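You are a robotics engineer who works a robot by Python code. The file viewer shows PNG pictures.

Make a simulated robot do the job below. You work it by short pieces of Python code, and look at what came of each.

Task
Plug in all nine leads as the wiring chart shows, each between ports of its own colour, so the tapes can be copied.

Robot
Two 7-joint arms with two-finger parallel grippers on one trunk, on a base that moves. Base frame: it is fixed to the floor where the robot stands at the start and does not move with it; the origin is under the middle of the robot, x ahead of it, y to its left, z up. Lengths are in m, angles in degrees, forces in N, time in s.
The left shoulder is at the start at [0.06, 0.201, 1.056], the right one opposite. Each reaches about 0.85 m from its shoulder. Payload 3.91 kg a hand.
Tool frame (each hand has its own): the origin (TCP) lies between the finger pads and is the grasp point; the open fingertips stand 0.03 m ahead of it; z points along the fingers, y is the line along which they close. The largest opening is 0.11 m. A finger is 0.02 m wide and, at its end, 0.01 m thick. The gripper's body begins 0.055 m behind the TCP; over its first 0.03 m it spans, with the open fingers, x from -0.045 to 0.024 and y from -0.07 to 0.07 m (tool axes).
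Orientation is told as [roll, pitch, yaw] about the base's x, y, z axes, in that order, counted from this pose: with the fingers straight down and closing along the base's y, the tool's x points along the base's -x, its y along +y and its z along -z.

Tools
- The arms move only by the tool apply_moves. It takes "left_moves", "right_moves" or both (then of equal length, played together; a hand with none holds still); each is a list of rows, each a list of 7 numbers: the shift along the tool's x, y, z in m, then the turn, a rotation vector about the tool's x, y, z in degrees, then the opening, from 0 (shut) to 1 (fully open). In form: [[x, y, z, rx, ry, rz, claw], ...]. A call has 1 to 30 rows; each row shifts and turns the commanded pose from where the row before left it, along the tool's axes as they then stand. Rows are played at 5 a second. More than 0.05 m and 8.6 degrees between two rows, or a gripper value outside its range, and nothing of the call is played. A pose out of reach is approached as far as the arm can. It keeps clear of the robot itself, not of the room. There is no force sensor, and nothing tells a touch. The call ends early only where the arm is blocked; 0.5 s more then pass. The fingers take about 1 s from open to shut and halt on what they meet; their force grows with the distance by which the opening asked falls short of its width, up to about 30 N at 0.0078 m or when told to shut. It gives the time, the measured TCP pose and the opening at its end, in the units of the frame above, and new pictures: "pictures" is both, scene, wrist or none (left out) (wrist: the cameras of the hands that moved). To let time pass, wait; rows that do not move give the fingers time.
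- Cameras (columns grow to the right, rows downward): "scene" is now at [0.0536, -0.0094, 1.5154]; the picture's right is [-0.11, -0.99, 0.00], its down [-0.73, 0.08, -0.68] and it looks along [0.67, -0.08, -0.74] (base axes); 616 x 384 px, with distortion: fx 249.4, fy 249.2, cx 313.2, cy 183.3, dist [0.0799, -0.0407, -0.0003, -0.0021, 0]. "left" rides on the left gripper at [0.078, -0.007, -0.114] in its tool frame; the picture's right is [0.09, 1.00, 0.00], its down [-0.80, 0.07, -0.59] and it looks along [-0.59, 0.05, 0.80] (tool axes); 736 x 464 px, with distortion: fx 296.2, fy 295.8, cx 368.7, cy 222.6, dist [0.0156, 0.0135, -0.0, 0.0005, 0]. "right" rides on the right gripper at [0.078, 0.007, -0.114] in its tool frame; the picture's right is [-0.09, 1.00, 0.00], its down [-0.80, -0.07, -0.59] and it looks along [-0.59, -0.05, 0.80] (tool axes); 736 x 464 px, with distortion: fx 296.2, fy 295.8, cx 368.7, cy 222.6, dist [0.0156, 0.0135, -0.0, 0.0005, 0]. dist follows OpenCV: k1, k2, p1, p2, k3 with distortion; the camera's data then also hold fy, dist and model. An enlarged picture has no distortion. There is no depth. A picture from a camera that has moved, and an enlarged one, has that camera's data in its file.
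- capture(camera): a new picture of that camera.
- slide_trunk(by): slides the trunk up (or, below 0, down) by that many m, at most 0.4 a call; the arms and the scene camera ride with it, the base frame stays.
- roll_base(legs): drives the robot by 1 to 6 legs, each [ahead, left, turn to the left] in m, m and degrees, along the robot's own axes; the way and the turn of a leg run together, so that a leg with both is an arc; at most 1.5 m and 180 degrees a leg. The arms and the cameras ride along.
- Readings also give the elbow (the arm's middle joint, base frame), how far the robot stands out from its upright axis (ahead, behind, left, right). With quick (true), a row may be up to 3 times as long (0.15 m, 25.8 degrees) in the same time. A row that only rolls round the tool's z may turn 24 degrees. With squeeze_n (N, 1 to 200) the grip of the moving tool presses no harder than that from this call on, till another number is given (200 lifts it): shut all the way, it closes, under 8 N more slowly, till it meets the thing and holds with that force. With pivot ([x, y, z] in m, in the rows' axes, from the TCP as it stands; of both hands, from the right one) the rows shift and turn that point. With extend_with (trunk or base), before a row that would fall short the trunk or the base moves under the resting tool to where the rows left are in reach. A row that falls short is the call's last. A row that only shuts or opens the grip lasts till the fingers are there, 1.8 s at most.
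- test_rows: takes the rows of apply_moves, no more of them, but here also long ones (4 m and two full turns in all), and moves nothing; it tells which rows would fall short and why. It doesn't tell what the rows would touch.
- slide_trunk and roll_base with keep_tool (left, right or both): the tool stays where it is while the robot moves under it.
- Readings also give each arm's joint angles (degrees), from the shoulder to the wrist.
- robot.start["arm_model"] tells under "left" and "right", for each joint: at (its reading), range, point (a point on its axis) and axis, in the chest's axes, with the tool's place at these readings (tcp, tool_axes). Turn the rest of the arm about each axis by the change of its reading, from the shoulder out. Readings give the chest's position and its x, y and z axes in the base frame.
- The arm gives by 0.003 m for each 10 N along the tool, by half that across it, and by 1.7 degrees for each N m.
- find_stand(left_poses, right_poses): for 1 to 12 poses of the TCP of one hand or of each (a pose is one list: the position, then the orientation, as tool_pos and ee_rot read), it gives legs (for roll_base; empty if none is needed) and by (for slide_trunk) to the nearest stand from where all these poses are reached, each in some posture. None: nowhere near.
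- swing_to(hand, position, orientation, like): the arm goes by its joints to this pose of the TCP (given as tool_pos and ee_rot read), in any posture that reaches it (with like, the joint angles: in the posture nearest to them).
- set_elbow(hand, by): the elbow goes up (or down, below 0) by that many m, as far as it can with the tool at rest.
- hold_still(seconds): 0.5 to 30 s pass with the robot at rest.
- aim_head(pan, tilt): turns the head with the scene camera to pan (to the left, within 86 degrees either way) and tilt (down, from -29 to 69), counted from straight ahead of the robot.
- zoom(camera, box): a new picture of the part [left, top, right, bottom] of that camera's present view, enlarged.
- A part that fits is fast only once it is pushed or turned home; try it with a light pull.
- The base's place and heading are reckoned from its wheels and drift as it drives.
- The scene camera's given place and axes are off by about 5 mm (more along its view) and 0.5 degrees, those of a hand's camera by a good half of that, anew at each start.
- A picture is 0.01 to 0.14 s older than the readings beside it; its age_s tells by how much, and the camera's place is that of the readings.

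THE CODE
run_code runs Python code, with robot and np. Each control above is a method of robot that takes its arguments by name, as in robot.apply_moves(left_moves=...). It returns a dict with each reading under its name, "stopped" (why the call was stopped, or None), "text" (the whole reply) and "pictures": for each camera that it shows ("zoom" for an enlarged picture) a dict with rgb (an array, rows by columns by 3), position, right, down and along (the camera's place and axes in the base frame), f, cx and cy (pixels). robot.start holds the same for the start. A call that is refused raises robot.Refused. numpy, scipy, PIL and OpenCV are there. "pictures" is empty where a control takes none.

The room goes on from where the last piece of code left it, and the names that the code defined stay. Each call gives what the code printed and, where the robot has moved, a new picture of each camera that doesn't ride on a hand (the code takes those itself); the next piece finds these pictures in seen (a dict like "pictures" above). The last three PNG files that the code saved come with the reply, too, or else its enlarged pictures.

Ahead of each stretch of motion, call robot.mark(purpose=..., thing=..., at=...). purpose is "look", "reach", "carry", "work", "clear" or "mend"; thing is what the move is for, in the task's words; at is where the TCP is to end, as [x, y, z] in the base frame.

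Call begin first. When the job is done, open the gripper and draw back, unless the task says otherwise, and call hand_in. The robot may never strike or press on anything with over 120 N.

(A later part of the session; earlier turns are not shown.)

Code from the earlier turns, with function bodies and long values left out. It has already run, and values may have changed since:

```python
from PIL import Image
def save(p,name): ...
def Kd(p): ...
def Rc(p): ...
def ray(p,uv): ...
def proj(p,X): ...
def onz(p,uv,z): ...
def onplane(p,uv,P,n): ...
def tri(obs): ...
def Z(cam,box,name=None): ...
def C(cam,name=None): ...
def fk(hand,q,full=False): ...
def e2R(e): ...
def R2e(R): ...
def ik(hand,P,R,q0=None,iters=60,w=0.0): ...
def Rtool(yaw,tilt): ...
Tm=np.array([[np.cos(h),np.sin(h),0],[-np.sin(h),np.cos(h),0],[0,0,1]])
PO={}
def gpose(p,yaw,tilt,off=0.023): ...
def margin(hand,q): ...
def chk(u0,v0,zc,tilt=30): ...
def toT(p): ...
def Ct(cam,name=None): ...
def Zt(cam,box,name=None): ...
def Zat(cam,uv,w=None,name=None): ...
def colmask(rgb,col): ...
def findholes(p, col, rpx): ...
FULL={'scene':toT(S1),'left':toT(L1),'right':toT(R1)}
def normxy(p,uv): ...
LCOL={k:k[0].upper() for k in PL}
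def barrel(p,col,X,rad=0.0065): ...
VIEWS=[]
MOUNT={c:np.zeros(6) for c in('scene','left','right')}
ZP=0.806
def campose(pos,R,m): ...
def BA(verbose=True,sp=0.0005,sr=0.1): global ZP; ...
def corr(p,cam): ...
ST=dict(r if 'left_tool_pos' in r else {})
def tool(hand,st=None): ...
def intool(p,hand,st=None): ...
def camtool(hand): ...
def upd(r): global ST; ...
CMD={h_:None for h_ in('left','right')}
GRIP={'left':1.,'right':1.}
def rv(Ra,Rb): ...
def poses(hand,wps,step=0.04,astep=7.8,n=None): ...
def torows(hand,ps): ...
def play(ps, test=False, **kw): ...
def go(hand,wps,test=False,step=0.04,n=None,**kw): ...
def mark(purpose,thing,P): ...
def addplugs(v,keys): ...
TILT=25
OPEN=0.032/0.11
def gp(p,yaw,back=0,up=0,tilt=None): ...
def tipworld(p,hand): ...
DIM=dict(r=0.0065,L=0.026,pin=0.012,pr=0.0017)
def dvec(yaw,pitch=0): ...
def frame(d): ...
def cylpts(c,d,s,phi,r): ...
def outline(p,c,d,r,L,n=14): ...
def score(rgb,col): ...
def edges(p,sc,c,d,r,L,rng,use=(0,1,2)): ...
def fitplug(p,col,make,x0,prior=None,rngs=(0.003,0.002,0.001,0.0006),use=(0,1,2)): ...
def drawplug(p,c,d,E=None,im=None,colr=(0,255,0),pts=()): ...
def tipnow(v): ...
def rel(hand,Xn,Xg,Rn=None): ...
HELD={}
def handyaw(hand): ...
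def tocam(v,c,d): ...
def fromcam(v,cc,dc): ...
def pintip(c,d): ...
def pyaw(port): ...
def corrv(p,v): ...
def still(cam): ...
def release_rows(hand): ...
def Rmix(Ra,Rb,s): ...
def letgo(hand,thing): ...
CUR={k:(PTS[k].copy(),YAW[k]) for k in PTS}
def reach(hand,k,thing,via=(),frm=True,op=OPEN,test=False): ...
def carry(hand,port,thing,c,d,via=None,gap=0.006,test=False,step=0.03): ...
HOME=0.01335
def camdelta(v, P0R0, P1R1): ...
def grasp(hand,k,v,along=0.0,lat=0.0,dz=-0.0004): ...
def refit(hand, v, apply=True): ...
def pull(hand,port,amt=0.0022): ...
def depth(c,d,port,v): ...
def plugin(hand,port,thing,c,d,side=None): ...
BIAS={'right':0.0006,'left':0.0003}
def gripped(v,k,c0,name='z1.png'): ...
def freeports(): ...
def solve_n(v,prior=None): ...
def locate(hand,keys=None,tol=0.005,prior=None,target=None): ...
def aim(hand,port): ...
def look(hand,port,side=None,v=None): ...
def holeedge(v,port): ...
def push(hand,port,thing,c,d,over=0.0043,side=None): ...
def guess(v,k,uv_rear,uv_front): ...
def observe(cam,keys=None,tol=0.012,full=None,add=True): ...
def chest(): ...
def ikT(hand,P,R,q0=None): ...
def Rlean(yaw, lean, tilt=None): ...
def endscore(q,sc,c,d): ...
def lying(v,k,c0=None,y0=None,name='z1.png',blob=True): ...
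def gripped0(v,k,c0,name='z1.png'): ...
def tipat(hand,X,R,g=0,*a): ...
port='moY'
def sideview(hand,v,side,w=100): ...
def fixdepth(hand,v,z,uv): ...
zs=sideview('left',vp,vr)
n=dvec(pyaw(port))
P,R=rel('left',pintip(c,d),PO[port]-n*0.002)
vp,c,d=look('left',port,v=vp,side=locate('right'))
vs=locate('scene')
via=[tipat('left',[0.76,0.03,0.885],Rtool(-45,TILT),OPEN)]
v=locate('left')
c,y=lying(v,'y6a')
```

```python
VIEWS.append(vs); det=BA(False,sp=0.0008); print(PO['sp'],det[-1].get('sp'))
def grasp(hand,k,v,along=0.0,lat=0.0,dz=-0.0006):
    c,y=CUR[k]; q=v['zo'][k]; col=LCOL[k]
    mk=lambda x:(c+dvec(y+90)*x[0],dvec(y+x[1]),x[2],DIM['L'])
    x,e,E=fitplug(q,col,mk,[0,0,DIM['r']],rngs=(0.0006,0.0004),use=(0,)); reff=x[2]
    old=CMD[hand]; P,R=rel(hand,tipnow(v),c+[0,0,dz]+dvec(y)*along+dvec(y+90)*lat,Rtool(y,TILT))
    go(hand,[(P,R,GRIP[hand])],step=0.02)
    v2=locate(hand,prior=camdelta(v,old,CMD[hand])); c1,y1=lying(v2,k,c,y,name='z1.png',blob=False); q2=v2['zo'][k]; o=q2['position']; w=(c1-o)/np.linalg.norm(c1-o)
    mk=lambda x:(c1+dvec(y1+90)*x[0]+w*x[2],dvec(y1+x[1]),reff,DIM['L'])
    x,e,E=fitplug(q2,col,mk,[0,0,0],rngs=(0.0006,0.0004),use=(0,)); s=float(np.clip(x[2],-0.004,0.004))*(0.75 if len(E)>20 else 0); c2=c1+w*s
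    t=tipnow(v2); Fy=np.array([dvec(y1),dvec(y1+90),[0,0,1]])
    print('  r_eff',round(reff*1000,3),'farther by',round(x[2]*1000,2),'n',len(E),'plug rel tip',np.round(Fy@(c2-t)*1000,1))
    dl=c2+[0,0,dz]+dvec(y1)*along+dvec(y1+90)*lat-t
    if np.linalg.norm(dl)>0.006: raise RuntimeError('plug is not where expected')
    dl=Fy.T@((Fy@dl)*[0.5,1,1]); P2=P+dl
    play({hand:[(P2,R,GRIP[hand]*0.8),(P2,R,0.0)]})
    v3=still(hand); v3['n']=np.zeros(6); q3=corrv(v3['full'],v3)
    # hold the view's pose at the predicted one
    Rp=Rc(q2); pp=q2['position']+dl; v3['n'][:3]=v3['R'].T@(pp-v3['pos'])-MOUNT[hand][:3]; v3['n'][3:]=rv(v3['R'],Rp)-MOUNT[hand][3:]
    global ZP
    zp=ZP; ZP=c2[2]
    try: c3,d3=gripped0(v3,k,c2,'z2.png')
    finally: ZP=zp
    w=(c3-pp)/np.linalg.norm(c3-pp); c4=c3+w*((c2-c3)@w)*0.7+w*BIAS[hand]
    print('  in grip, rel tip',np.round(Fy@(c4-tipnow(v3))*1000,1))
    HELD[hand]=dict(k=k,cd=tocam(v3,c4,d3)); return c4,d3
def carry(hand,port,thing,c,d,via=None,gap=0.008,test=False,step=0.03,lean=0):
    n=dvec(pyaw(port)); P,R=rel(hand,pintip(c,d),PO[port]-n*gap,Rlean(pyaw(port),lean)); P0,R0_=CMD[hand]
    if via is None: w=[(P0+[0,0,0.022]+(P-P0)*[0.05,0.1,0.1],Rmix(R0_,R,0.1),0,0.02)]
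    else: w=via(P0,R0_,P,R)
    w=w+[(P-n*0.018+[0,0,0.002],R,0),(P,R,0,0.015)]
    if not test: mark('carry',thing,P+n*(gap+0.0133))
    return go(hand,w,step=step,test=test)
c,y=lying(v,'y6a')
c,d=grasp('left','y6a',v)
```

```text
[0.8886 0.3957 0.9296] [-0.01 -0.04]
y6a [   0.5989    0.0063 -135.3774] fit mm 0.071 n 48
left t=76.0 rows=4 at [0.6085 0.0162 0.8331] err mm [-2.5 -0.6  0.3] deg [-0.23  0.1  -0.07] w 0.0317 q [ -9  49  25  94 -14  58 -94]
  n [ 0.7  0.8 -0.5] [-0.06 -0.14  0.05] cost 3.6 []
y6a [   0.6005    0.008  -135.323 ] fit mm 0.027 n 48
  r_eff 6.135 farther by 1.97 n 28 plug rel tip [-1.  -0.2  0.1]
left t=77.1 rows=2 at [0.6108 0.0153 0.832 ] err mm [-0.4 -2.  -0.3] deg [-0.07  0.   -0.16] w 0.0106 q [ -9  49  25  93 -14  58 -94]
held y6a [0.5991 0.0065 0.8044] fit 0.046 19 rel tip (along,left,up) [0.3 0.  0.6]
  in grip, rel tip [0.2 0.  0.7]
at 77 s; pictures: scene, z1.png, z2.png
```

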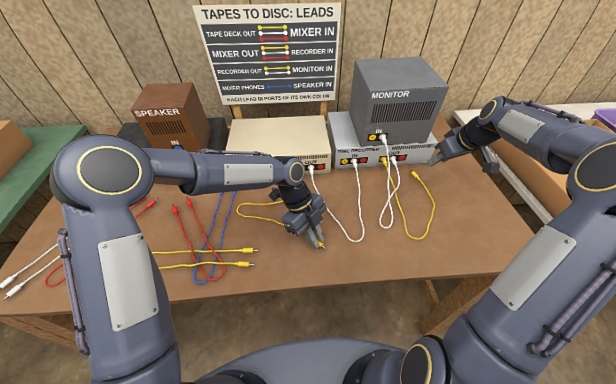

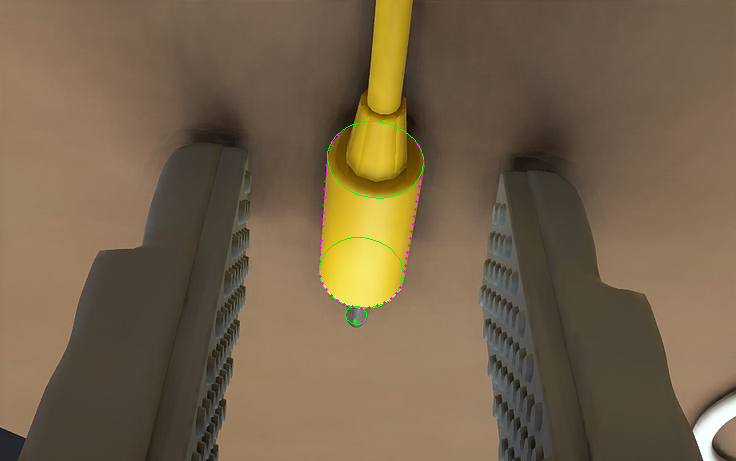

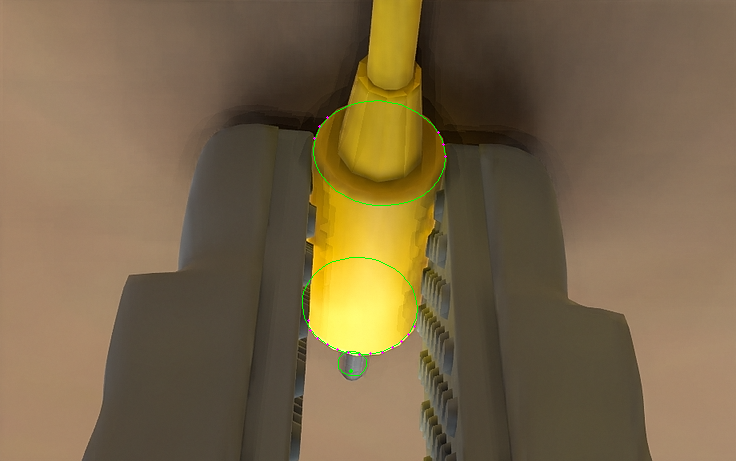

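```python
port='riY'
via=lambda P0,Ra,P,R:[tipat('left',[0.602,0.0,0.838],Rtool(-128,TILT),0,0.02),tipat('left',[0.69,-0.07,0.865],Rlean(-65,5)),tipat('left',[0.80,-0.112,0.85],Rlean(-8,11))]
carry('left',port,'',c,d,via=via,test=True,lean=12)
carry('left',port,'yellow lead to recorder IN',c,d,via=via,lean=12)
vp=locate('left',target=port); vr=locate('right')
vp,c,d=look('left',port,v=vp,side=vr); refit('left',vp); save(vp['full'],'l.png')
```

```text
21 every row is in reach
left t=81.8 rows=21 at [ 0.835  -0.1107  0.8621] err mm [-2.  -2.   0.5] deg [ 0.07 -0.19 -0.02] w 0.0106 q [-46  71 -26  50   4  45  35]
  n [ 0.1  0.5 -0.1] [-0.02  0.02  0.02] cost 0.4 ['moR', 'riR', 'roR', 'riY']
  n [ 0.4  0.5 -0.2] [-0.04  0.05  0.01] cost 0.6 ['riY', 'riR']
pin-port (in,left,up) mm [-11.34  -0.23   0.03] dir [-0.1   0.25]
  in-grip change: up mm -0.22 pitch -0.1 left -0.02 fit 0.052 19
at 82 s; pictures: scene, z1.png, l.png
```

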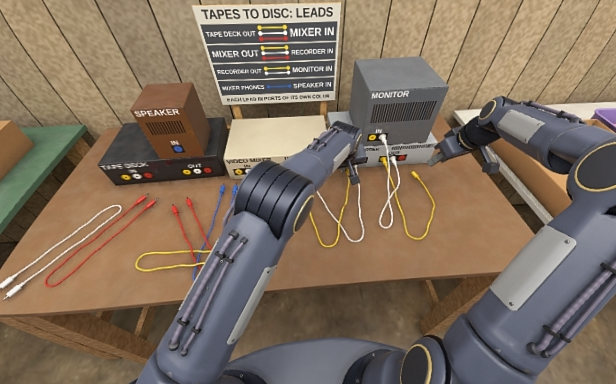

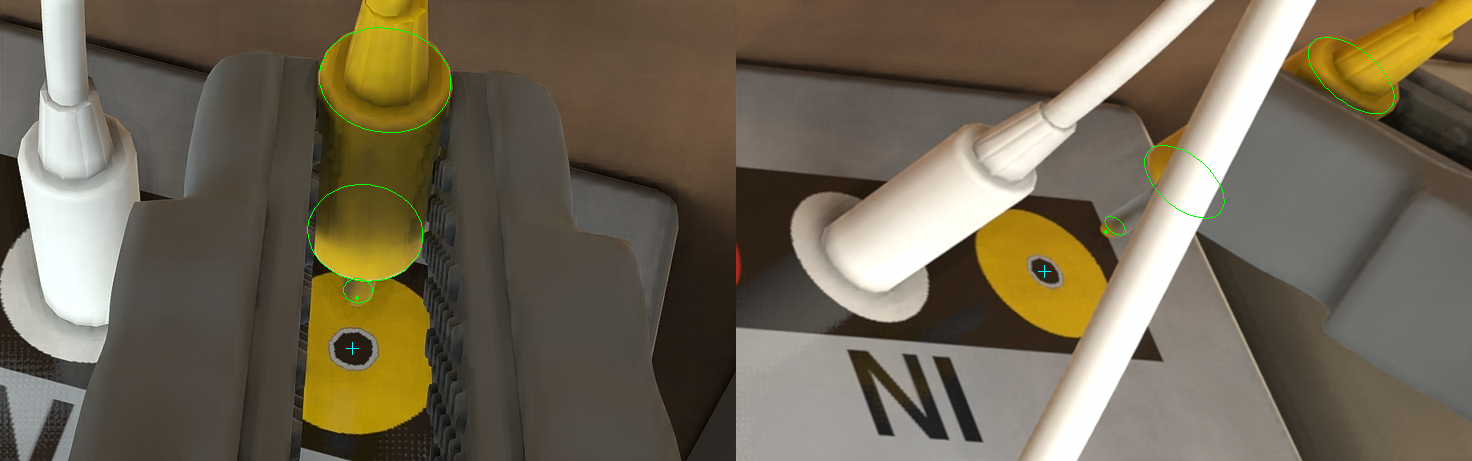

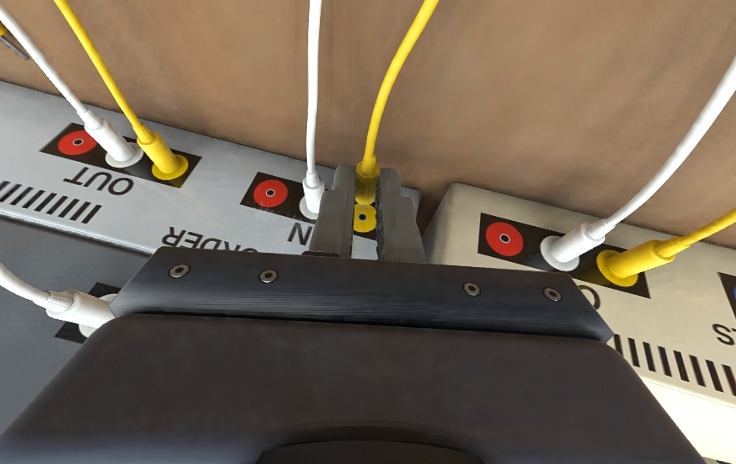

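```python
def push(hand,port,thing,c,d,over=0.0043,side=None):
    n=dvec(pyaw(port)); P,R=rel(hand,pintip(c,d),PO[port]); mark('work',thing,P+n*HOME); s0=(pintip(c,d)-PO[port])@n
    play({hand:[(P+n*s,R,0) for s in(s0*0.55,-0.0015,0.002,0.007,0.012,0.016,HOME+over)]})
    HELD[hand]['P']=P
    v,c,d=look(hand,port,side); dep=(pintip(c,d)-PO[port])@n; print('  depth by the picture',round(depth(c,d,port,v)*1000,2))
    return dep,depth(c,d,port,v)
ok=plugin('left',port,'yellow lead into recorder IN',c,d)
vs=locate('scene')
for k in('r3a','r3b'): lying(vs,k,name=None)
Zt('scene',[110,170,270,290],'z2.png')
```

```text
left t=83.4 rows=7 at [ 0.861  -0.1101  0.8611] err mm [-5.  -1.2 -0.4] deg [-0.15  0.24  0.06] w 0.0106 q [-42  76 -25  39   4  51  34]
  n [ 0.1  0.7 -0.5] [-0.01 -0.05 -0.04] cost 0.9 ['moR', 'riR', 'roR']
pin-port (in,left,up) mm [13.63 -0.02 -0.04] dir [-0.1  -0.32]
  depth by the picture 13.58
left t=84.0 rows=2 at [ 0.8607 -0.1099  0.8607] err mm [ 0.9 -1.1 -0.8] deg [-0.03 -0.39  0.02] w 0.0106 q [-43  75 -25  41   4  49  34]
  n [ 0.2  0.  -0.8] [ 0.03 -0.05  0.08] cost 1.2 ['moR', 'riR', 'roR']
pin-port (in,left,up) mm [13.9   0.    0.03] dir [-0.16  0.31]
FAST {'w7b': 'riW', 'w7a': 'moW', 'y9a': 'roY', 'w8a': 'roW', 'w8b': 'monW', 'y6b': 'moY', 'y6a': 'riY'}
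  n [ 0.   0.  -0.1] [ 0.   -0.01 -0.01] cost 0.6 ['tiY', 'tiW', 'tiR', 'tY', 'tW', 'tR', 'miY', 'miW', 'riR', 'roR', 'monY', 'sp']
r3a [ 0.7574  0.4194 28.2466] fit mm 0.124 n 48
r3b [ 0.7823  0.3846 28.2963] fit mm 0.092 n 48
at 84 s; pictures: scene, z1.png, z2.png
```

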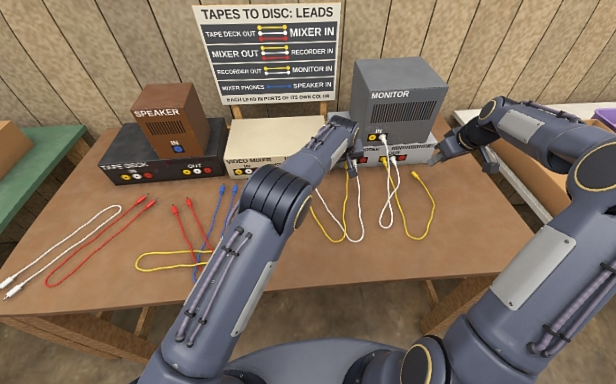

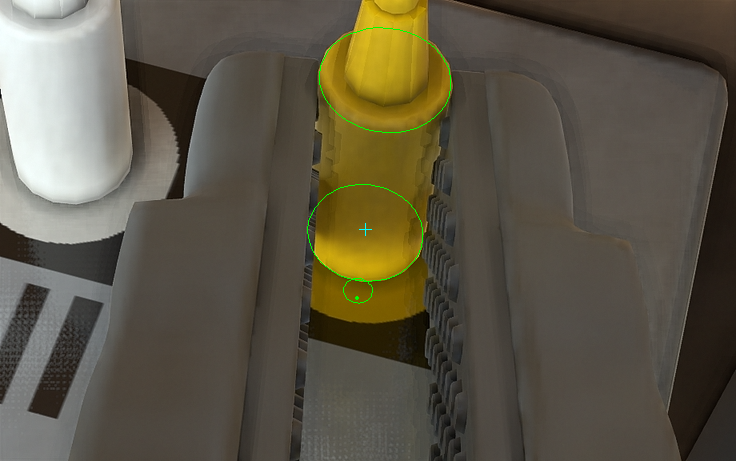

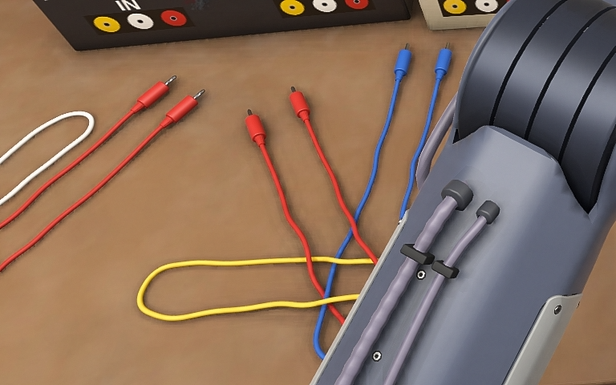

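```python
letgo('left','yellow lead at recorder IN')
via=[tipat('left',[0.81,0.0,0.885],Rlean(4,8),OPEN),tipat('left',[0.78,0.26,0.88],Rlean(22,2),OPEN)]
r=reach('left','r3b','red lead, first plug',via=via)
v=locate('left'); det=BA(False,sp=0.0008); c,y=lying(v,'r3b'); save(v['full'],'l.png')
```

```text
left t=85.0 rows=1 at [ 0.8582 -0.1105  0.8618] err mm [-1.6 -1.7  0.3] deg [ 0.01  0.12 -0.  ] w 0.0218 q [-43  75 -25  41   4  50  34]
left t=88.5 rows=15 at [0.7564 0.3712 0.8692] err mm [-1.7 -0.4 -0. ] deg [ 0.14 -0.1   0.09] w 0.0318 q [-28  35 -46  98  -6  28  23]
  n [-0.1 -0.1 -1. ] [ 0.06 -0.03 -0.07] cost 1.4 ['tR', 'miY']
r3b [ 0.7825  0.3849 28.0984] fit mm 0.046 n 48
at 88 s; pictures: scene, z1.png, l.png
```

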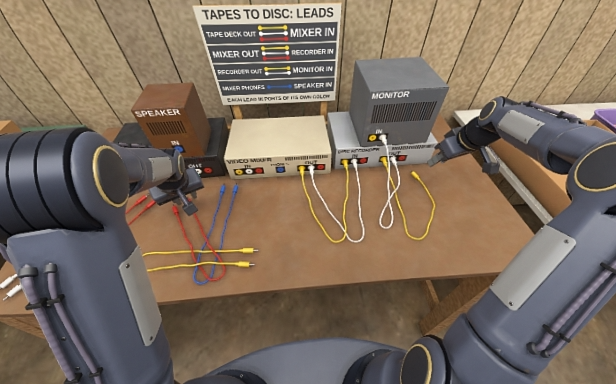

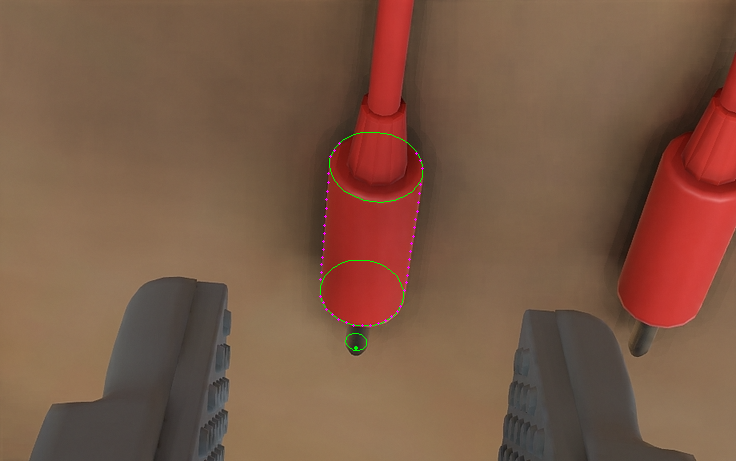

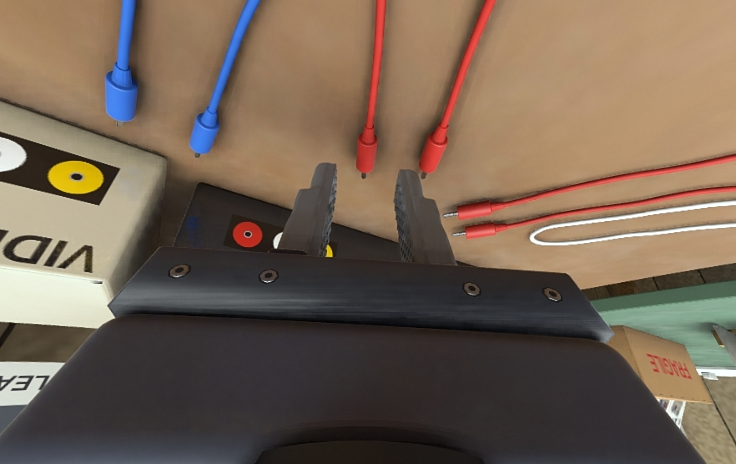

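```python
c,d=grasp('left','r3b',v)
port='riR'
via=lambda P0,Ra,P,R:[tipat('left',[0.79,0.378,0.845],Rtool(22,TILT),0,0.02),tipat('left',[0.80,0.2,0.875],Rlean(-5,5)),tipat('left',[0.785,-0.08,0.87],Rlean(-10,20)),tipat('left',[0.80,-0.172,0.85],Rlean(-2,25))]
carry('left',port,'',c,d,via=via,test=True,lean=25)
carry('left',port,'red lead to recorder IN',c,d,via=via,lean=25)
vp=locate('left',target=port); vr=locate('right')
vp,c,d=look('left',port,v=vp,side=vr); refit('left',vp); Image.fromarray(np.hstack([vp['full']['rgb'],vr['full']['rgb']])).save('l.png')
```

```text
left t=89.6 rows=4 at [0.77   0.3795 0.8325] err mm [-1.6  1.1 -1.6] deg [ 0.01 -0.1  -0.18] w 0.0318 q [-23  40 -42  96  -4  24  22]
  n [0.2 0.7 0.6] [ 0.03 -0.05  0.12] cost 2.9 ['miY']
r3b [ 0.7821  0.385  28.0369] fit mm 0.047 n 48
  r_eff 6.078 farther by 1.48 n 28 plug rel tip [ 0.7 -0.   0.2]
left t=90.9 rows=2 at [0.7719 0.3785 0.8329] err mm [-0.1 -0.1 -0.8] deg [-0.1  0.  -0. ] w 0.0111 q [-23  40 -42  96  -4  24  22]
held r3b [0.783  0.3855 0.8046] fit 0.07 20 rel tip (along,left,up) [ 0.5 -0.   0.6]
  in grip, rel tip [ 0.7 -0.   0.5]
24 every row is in reach
left t=96.2 rows=24 at [ 0.8387 -0.1684  0.8635] err mm [-0.4 -0.6  2.1] deg [0.38 0.03 0.01] w 0.0111 q [-43  74 -18  46   9  39  36]
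  n [ 0.8 -0.1 -0.5] [0.02 0.04 0.06] cost 0.9 ['moR', 'roR', 'riR']
  n [ 0.4  0.5 -0.2] [-0.04  0.05  0.01] cost 0.6 ['moR', 'riR']
pin-port (in,left,up) mm [-7.98 -1.09  3.05] dir [-0.38 -0.01]
  in-grip change: up mm -0.2 pitch 0.13 left -0.08 fit 0.03 19
at 96 s; pictures: scene, z2.png, z1.png, l.png
```

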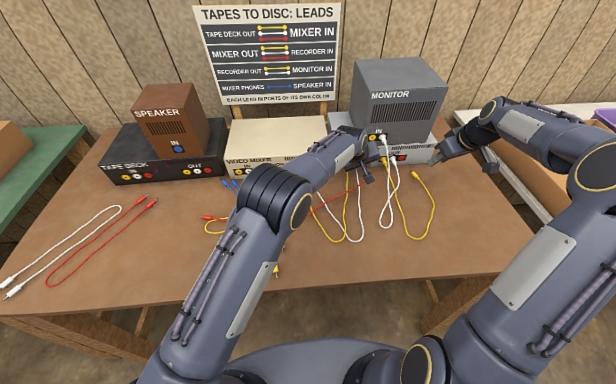

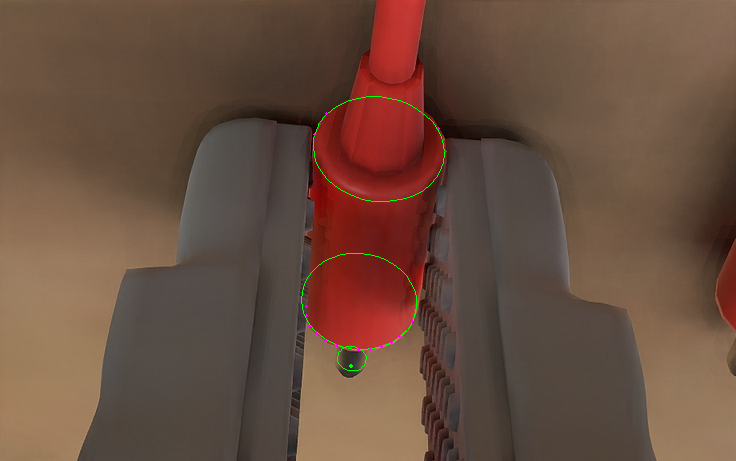

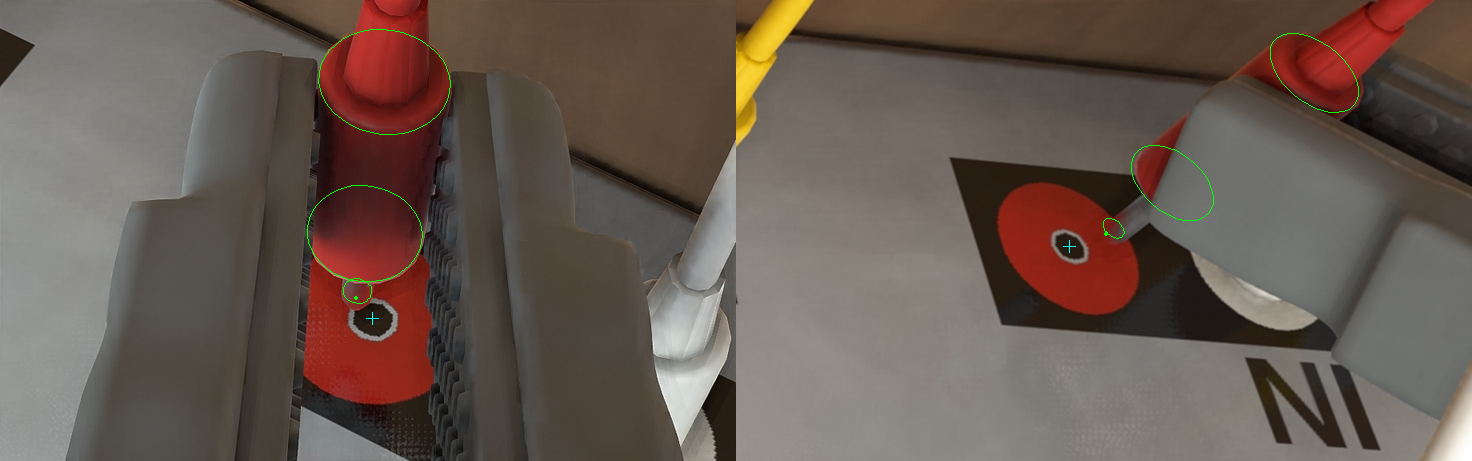

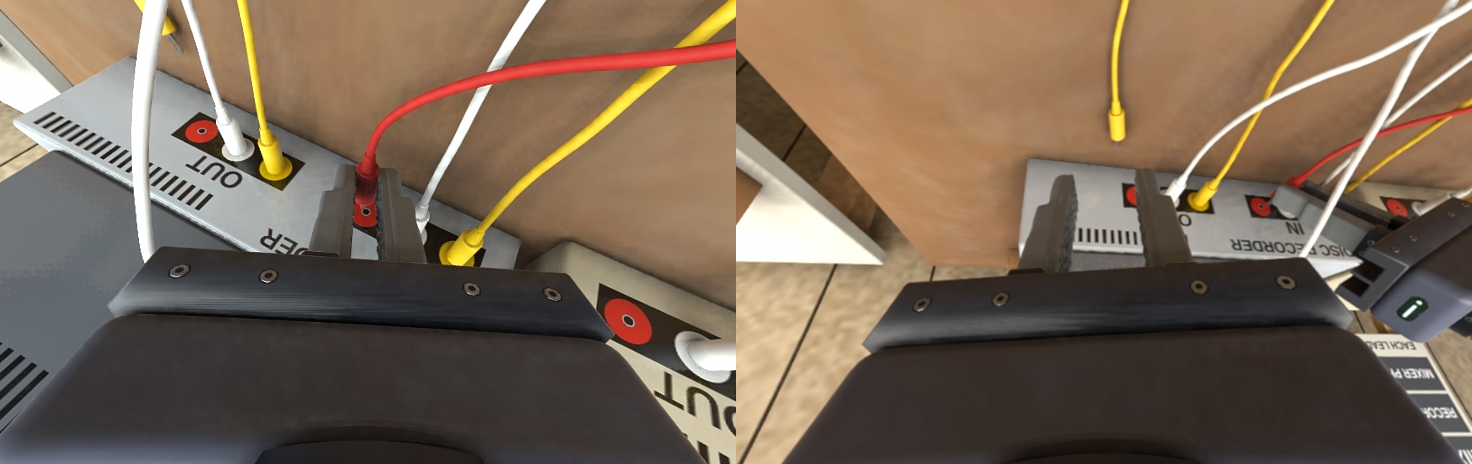

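```python
Zt('scene',[180,160,380,300],'z2.png')
Zt('right',[500,20,736,220],'z3.png')
Zt('right',[480,160,736,350],'z1.png')
```

```text
at 96 s; pictures: z2.png, z3.png, z1.png
```

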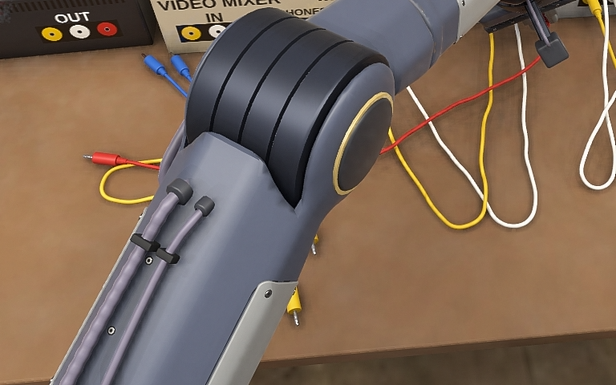

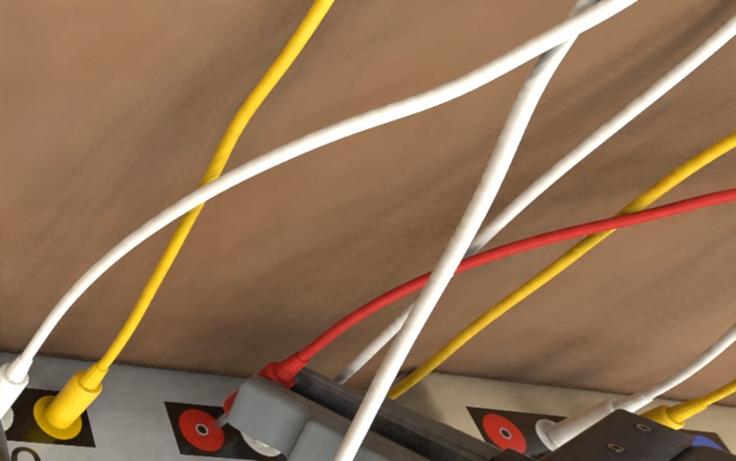

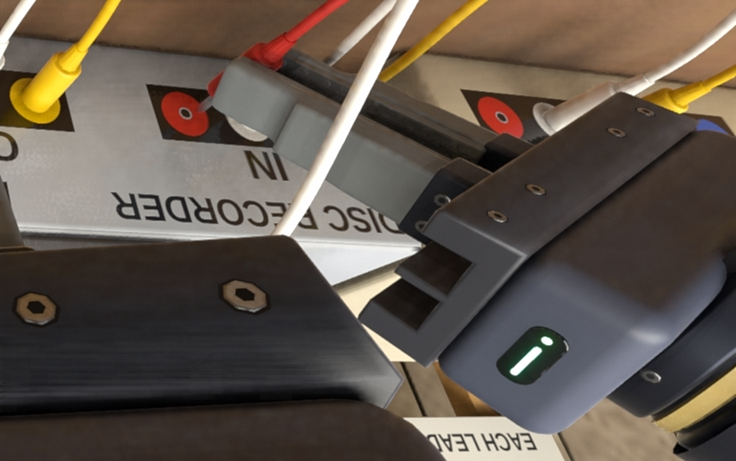

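```python
q=corrv(VIEWS[3]['full'],VIEWS[3]); print(VIEWS[3]['cam'])
S1c=corrv(FULL['scene'],VIEWS[2]); print(VIEWS[2]['cam'])
Image.fromarray(FULL['scene']['rgb'][130:210,220:350]).resize((1040,640),Image.BICUBIC).save('z1.png')
for uv in[(329.5,172),(330,191.5),(232,178)]: print(onplane(S1c,uv,PO['moR'],dvec(pyaw('moR'))))
def boxpts(P,R):
    g=np.stack(np.meshgrid(np.linspace(-0.045,0.024,12),np.linspace(-0.07,0.07,29),np.linspace(-0.085,-0.055,7)),-1).reshape(-1,3); return P+g@R.T,g
n=dvec(pyaw(port)); P,R=rel('left',pintip(c,d),PO[port]+n*HOME)
X,g=boxpts(P,R)
lo=np.array([0.870,-0.070,0.8]);hi=np.array([1.1,0.28,0.895])
dd=np.linalg.norm(np.maximum(np.maximum(lo-X,X-hi),0),axis=1); i=dd.argmin(); print(dd[i],X[i],g[i])
pm=PO['monW']-np.outer(np.linspace(0,0.05,11),n); dd=np.linalg.norm(X[:,None]-pm[None],axis=2); print('monW',dd.min()-0.006)
```

```text
scene
scene
[ 0.8688 -0.0616  0.9074]
[ 0.8687 -0.0679  0.8033]
[0.8729 0.2691 0.9079]
0.0027741552352791303 [ 0.8771 -0.0728  0.8953] [-0.045  0.07  -0.06 ]
monW 0.01184035352594858
at 96 s; pictures: z1.png
```

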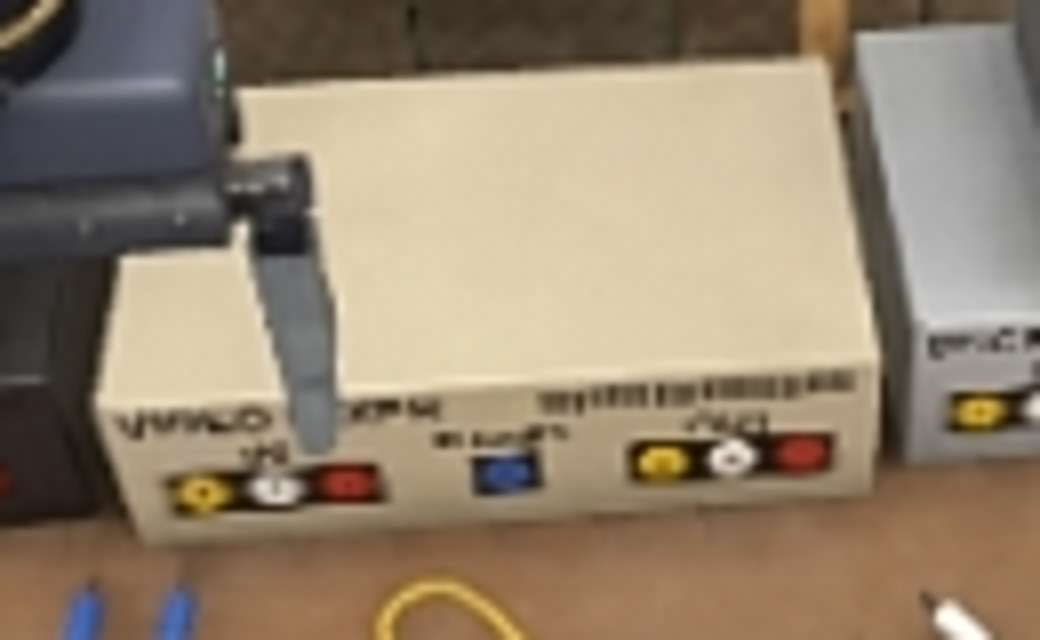

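```python
def mouth(hand,port,c,d,side=None,gap=0.0025):
    n=dvec(pyaw(port)); P,R=rel(hand,pintip(c,d),PO[port]-n*gap); go(hand,[(P,R,0)],n=2)
    v=locate(hand,keys=[k for k in freeports() if k!=port]); return look(hand,port,v=v,side=locate(side,keys=[k for k in freeports() if k!=port]) if side else None)
vp,c,d=mouth('left',port,c,d,'right')
```

```text
left t=97.0 rows=2 at [ 0.844  -0.1686  0.8596] err mm [-0.6 -1.8  1.2] deg [0.38 0.03 0.01] w 0.0111 q [-42  75 -18  44   9  39  35]
  n [ 0.7  0.7 -0.5] [-0.04  0.06 -0.  ] cost 1.2 ['moR', 'roR']
  n [ 0.3  0.4 -0.2] [-0.03  0.04  0.04] cost 0.4 ['moR']
pin-port (in,left,up) mm [-2.6  -0.29 -0.23] dir [-0.32 -0.03]
at 97 s; pictures: scene, z1.png
```

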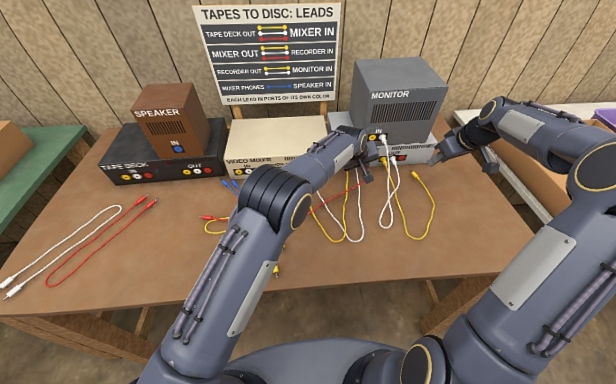

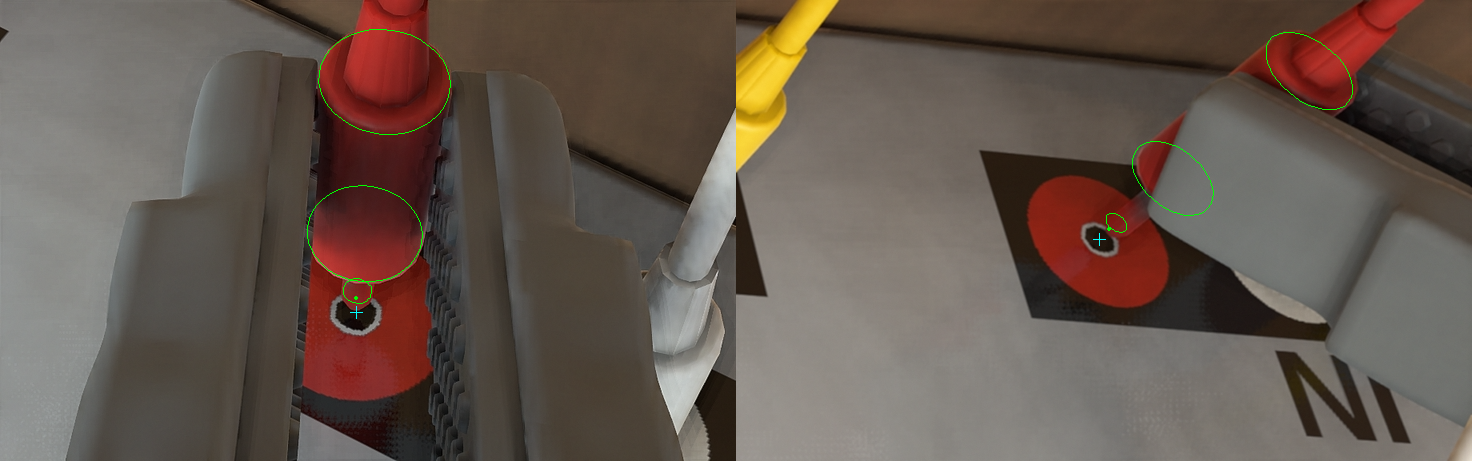

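```python
cc,dc=HELD['left']['cd']; HELD['left']['cd']=tocam(vp,c+[0,0.0001,0.0003],d); c,d=fromcam(vp,*HELD['left']['cd'])
def push(hand,port,thing,c,d,over=0.0043,side=None):
    n=dvec(pyaw(port)); P,R=rel(hand,pintip(c,d),PO[port]); mark('work',thing,P+n*HOME); s0=(pintip(c,d)-PO[port])@n
    ss=([s0*0.55] if s0<-0.0045 else [])+[max(-0.0015,s0*0.5),0.002,0.007,0.012,0.016,HOME+over]
    play({hand:[(P+n*s,R,0) for s in ss]})
    HELD[hand]['P']=P
    v,c,d=look(hand,port,side); dep=(pintip(c,d)-PO[port])@n; print('  depth by the picture',round(depth(c,d,port,v)*1000,2))
    return dep,depth(c,d,port,v)
ok=plugin('left',port,'red lead into recorder IN',c,d)
vs=locate('scene'); guess(vs,'r3a',(214,218),(203,217)); lying(vs,'r3a',name='z2.png')
```

```text
left t=98.5 rows=6 at [ 0.8599 -0.1685  0.8601] err mm [-5.  -1.6  1.8] deg [ 0.22  0.52 -0.13] w 0.0111 q [-40  78 -18  36   9  44  35]
  n [0.6 0.8 0.2] [-0.03  0.05  0.07] cost 1.3 ['moR', 'roR']
pin-port (in,left,up) mm [13.5  -0.24 -0.15] dir [-0.24 -0.6 ]
  depth by the picture 13.27
left t=99.3 rows=2 at [ 0.8596 -0.1686  0.8596] err mm [ 1.1 -1.8  1.3] deg [ 0.37 -0.27 -0.14] w 0.0111 q [-41  78 -18  38   9  42  35]
  n [ 0.6 -0.5 -0.2] [0.03 0.04 0.07] cost 0.9 ['moR', 'roR']
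pin-port (in,left,up) mm [13.59  0.13 -0.16] dir [-0.17  0.09]
FAST {'w7b': 'riW', 'w7a': 'moW', 'y9a': 'roY', 'w8a': 'roW', 'w8b': 'monW', 'y6b': 'moY', 'y6a': 'riY', 'r3b': 'riR'}
  n [-0. -0. -0.] [ 0.01 -0.01 -0.01] cost 0.3 ['tiY', 'tiW', 'tiR', 'tY', 'tW', 'tR', 'miY', 'miW', 'roR', 'sp']
r3a [ 0.7207  0.3167 75.0461] fit mm 0.149 n 48
at 99 s; pictures: scene, z1.png, z2.png
```

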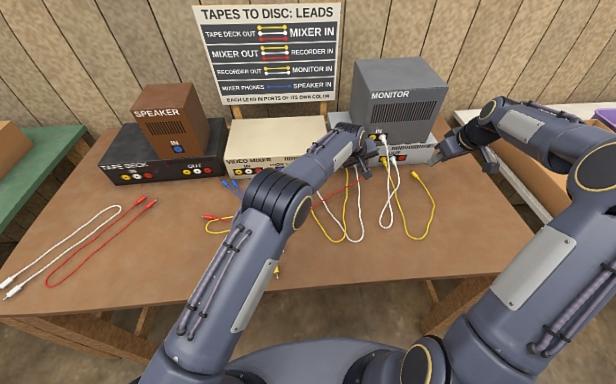

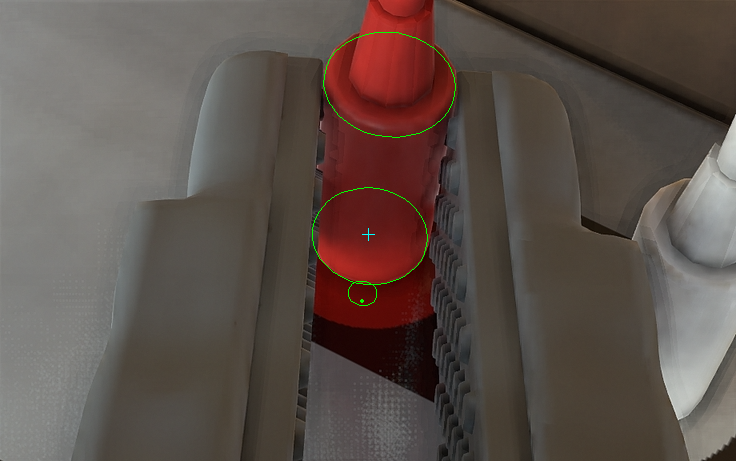

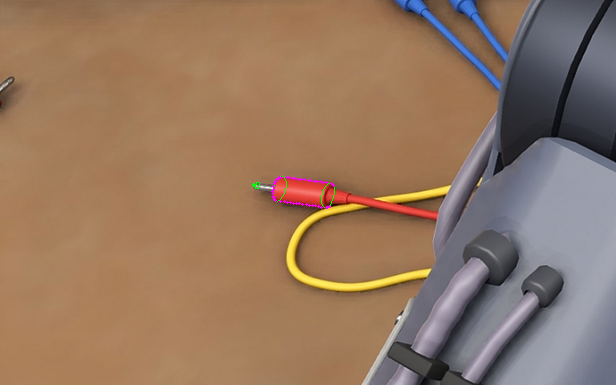

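```python
REL=0.0195/0.11
letgo('left','red lead at recorder IN')
via=[tipat('left',[0.80,-0.08,0.895],Rlean(8,18),REL),tipat('left',[0.735,0.18,0.89],Rlean(55,3),OPEN)]
reach('left','r3a','',via=via,test=True)
r=reach('left','r3a','red lead, second plug',via=via,op=0.028/0.11)
v=locate('left'); c,y=lying(v,'r3a'); save(v['full'],'l.png')
Zt('scene',[180,160,380,300],'z2.png')
```

```text
left t=100.2 rows=1 at [ 0.8571 -0.1678  0.8599] err mm [-1.4 -1.   1.6] deg [ 0.37 -0.27 -0.14] w 0.0193 q [-41  77 -18  39   9  42  35]
15 every row is in reach
left t=104.0 rows=15 at [0.7129 0.2895 0.8676] err mm [-0.8 -0.7 -1.6] deg [-0.14  0.2   0.13] w 0.028 q [-52  52 -63  96   1  48  77]
  n [-0.5 -0.7 -0.3] [ 0.04 -0.04  0.03] cost 0.8 ['tR']
r3a [ 0.7211  0.3165 75.649 ] fit mm 0.046 n 48
at 104 s; pictures: scene, z1.png, l.png, z2.png
```

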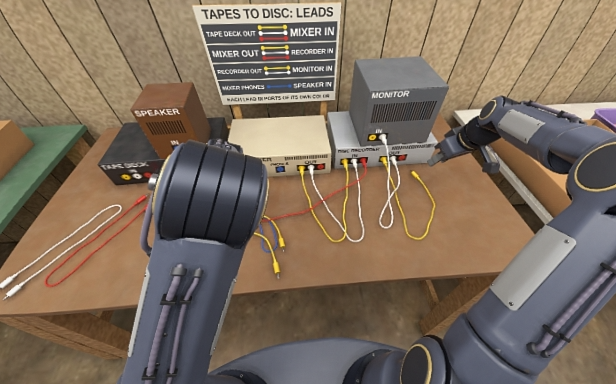

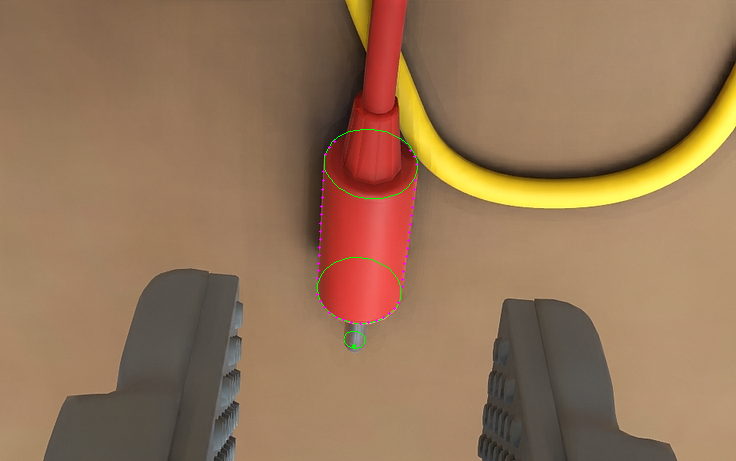

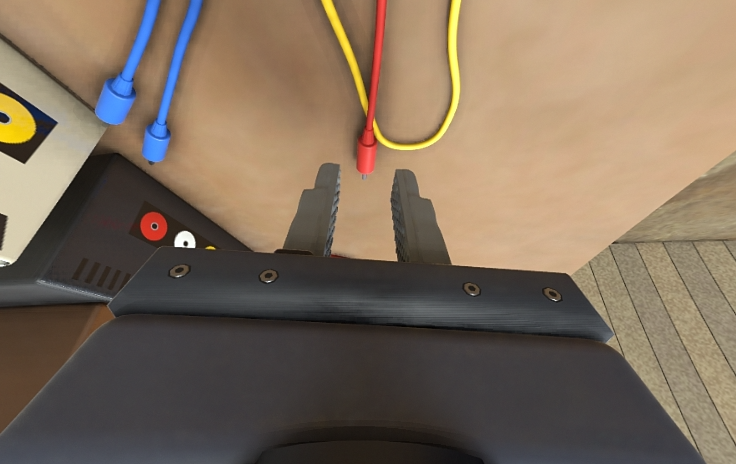

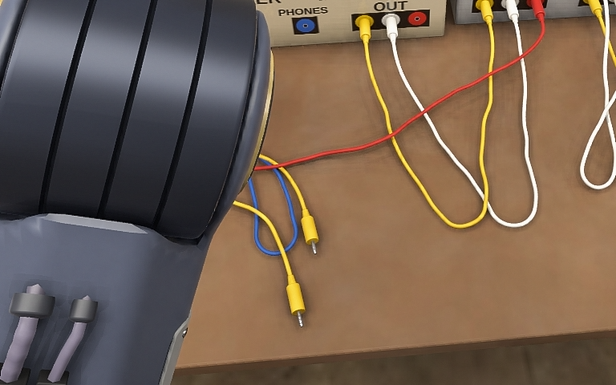

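```python
q=v['zo']['r3a']; Fy=np.array([dvec(y),dvec(y+90),[0,0,1]])
for uv in[(410,100),(425,145),(450,175),(500,192),(560,194),(620,183),(690,140)]: print(uv,np.round(Fy@(onz(q,uv,ZP-0.004)-c)*1000,1))
print(ST['left_elbow'],Tm@np.array(ST['left_elbow']))
```

```text
(410, 100) [-20.1   4.3  -4. ]
(425, 145) [-12.7   6.9  -4. ]
(450, 175) [-7.6 10.8 -4. ]
(500, 192) [-5.2 17.9 -4. ]
(560, 194) [-5.7 26.  -4. ]
(620, 183) [-8.7 33.6 -4. ]
(690, 140) [-17.2  40.8  -4. ]
[0.4542, -0.0504, 1.2224] [0.4354 0.1387 1.2224]
at 104 s; pictures: none, as the robot has not moved
```

```python
import inspect
def grasp(hand,k,v,along=0.0,lat=0.0,dz=-0.0006,sweep=None):
    global ZP
    c,y=CUR[k]; q=v['zo'][k]; col=LCOL[k]
    mk=lambda x:(c+dvec(y+90)*x[0],dvec(y+x[1]),x[2],DIM['L'])
    x,e,E=fitplug(q,col,mk,[0,0,DIM['r']],rngs=(0.0006,0.0004),use=(0,)); reff=x[2]
    old=CMD[hand]; P,R=rel(hand,tipnow(v),c+[0,0,dz]+dvec(y)*along+dvec(y+90)*lat,Rtool(y,TILT)); g=GRIP[hand]
    if sweep is None: go(hand,[(P,R,g)],step=0.02)
    else:
        sw=dvec(y)*sweep[0]+dvec(y+90)*sweep[1]
        play({hand:poses(hand,[(P+sw+[0,0,0.006],R,g)],step=0.02)+[(P+sw,R,g),(P+sw*0.5,R,g),(P,R,g)]})
    v2=locate(hand,prior=camdelta(v,old,CMD[hand])); c1,y1=lying(v2,k,c,y,name='z1.png',blob=False); q2=v2['zo'][k]; o=q2['position']; w=(c1-o)/np.linalg.norm(c1-o)
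    mk=lambda x:(c1+dvec(y1+90)*x[0]+w*x[2],dvec(y1+x[1]),reff,DIM['L'])
    x,e,E=fitplug(q2,col,mk,[0,0,0],rngs=(0.0006,0.0004),use=(0,)); s=float(np.clip(x[2],-0.004,0.004))*(0.75 if len(E)>20 else 0); c2=c1+w*s
    t=tipnow(v2); Fy=np.array([dvec(y1),dvec(y1+90),[0,0,1]])
    print('  r_eff',round(reff*1000,3),'farther by',round(x[2]*1000,2),'n',len(E),'plug rel tip',np.round(Fy@(c2-t)*1000,1))
    dl=c2+[0,0,dz]+dvec(y1)*along-t
    if np.linalg.norm(dl-dvec(y1+90)*-lat)>0.006 or abs(y1-y)>6: raise RuntimeError('plug is not where expected')
    dl=Fy.T@((Fy@dl)*[0.5,1,1]); P2=P+dl
    play({hand:[(P2,R,GRIP[hand]*0.8),(P2,R,0.0)]})
    v3=still(hand); v3['n']=np.zeros(6)
    Rp=Rc(q2); pp=q2['position']+dl; v3['n'][:3]=v3['R'].T@(pp-v3['pos'])-MOUNT[hand][:3]; v3['n'][3:]=rv(v3['R'],Rp)-MOUNT[hand][3:]
    zp=ZP; ZP=c2[2]
    try: c3,d3=gripped0(v3,k,c2,'z2.png')
    finally: ZP=zp
    w=(c3-pp)/np.linalg.norm(c3-pp); c4=c3+w*((c2-c3)@w)*0.7+w*BIAS[hand]
    print('  in grip, rel tip',np.round(Fy@(c4-tipnow(v3))*1000,1))
    HELD[hand]=dict(k=k,cd=tocam(v3,c4,d3)); sh=np.array([0,0,zp-c2[2]])
    return c4+sh,d3
c,d=grasp('left','r3a',v,along=0.0012,sweep=(0.008,0))
```

```text
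left t=105.8 rows=7 at [0.7184 0.3053 0.8353] err mm [ 0.2 -0.6  0.4] deg [0.22 0.   0.04] w 0.028 q [-47  55 -61  97   2  43  76]
  n [-2.7 -0.4 -0.1] [-0.03  0.03  0.03] cost 8.9 ['tR']
r3a [ 0.7224  0.3145 77.8903] fit mm 0.044 n 48
  r_eff 6.056 farther by -0.78 n 28 plug rel tip [-3.6 -1.3 -0.2]
left t=106.8 rows=2 at [0.7187 0.304  0.8337] err mm [-0.6 -0.4 -0.4] deg [0.12 0.   0.04] w 0.011 q [-47  55 -61  96   2  43  77]
held r3a [0.7215 0.3118 0.8057] fit 0.043 18 rel tip (along,left,up) [-4.8  0.1  0.6]
  in grip, rel tip [-3.5  0.3 -0.4]
at 107 s; pictures: scene, z1.png, z2.png
```

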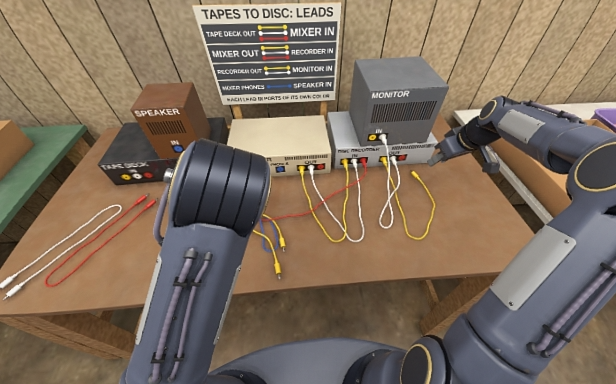

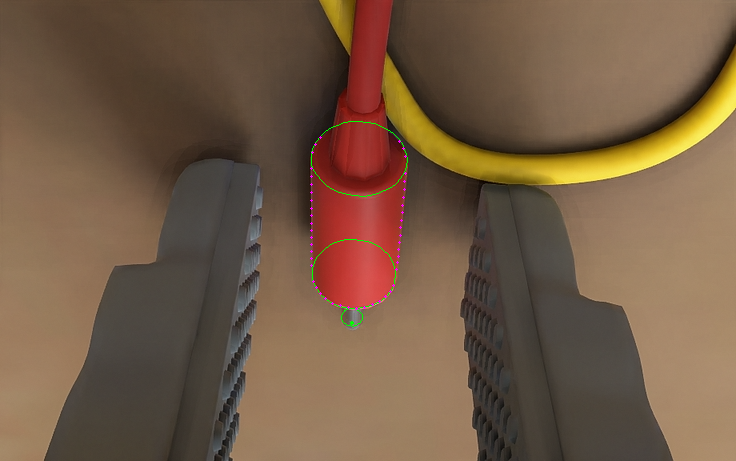

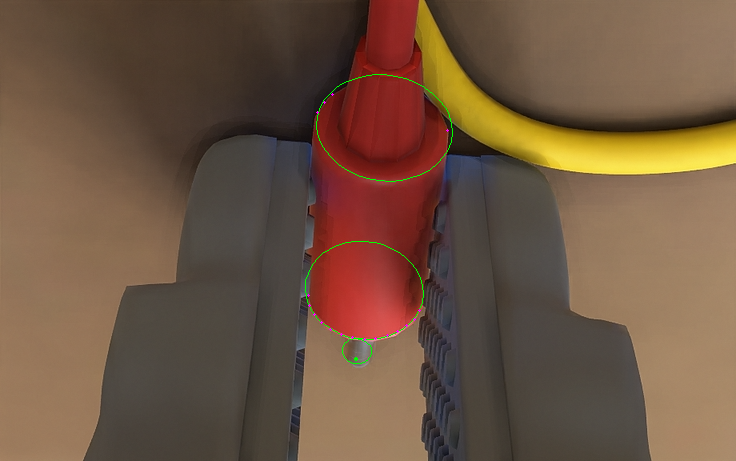

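```python
port='moR'
via=lambda P0,Ra,P,R:[tipat('left',[0.728,0.312,0.85],Rtool(66,TILT),0,0.02),tipat('left',[0.775,0.20,0.90],Rtool(25,TILT)),tipat('left',[0.785,0.02,0.885],Rtool(2,TILT)),tipat('left',[0.805,-0.032,0.852],Rtool(0,TILT))]
carry('left',port,'',c,d,via=via,test=True)
carry('left',port,'red lead to mixer OUT',c,d,via=via,gap=0.009)
vp=locate('left',target=port); vr=locate('right')
vp,c,d=look('left',port,v=vp,side=vr); refit('left',vp); Image.fromarray(np.hstack([vp['full']['rgb'],vr['full']['rgb']])).save('l.png')
```

```text
19 every row is in reach
left t=111.7 rows=19 at [ 0.8244 -0.03    0.8652] err mm [-0.9 -0.9  0.9] deg [ 0.19  0.1  -0.02] w 0.011 q [-48  65 -30  62  -3  46  33]
  n [0.9 0.2 0.1] [ 0.   -0.   -0.01] cost 0.9 ['miW', 'miR', 'ph', 'monY', 'moR']
  n [ 0.3  0.4 -0.2] [-0.03  0.04  0.03] cost 0.4 ['moR']
pin-port (in,left,up) mm [-9.81 -0.36  0.98] dir [0.22 0.23]
  in-grip change: up mm 0.04 pitch -0.6 left -0.02 fit 0.04 20
at 112 s; pictures: scene, z1.png, l.png
```

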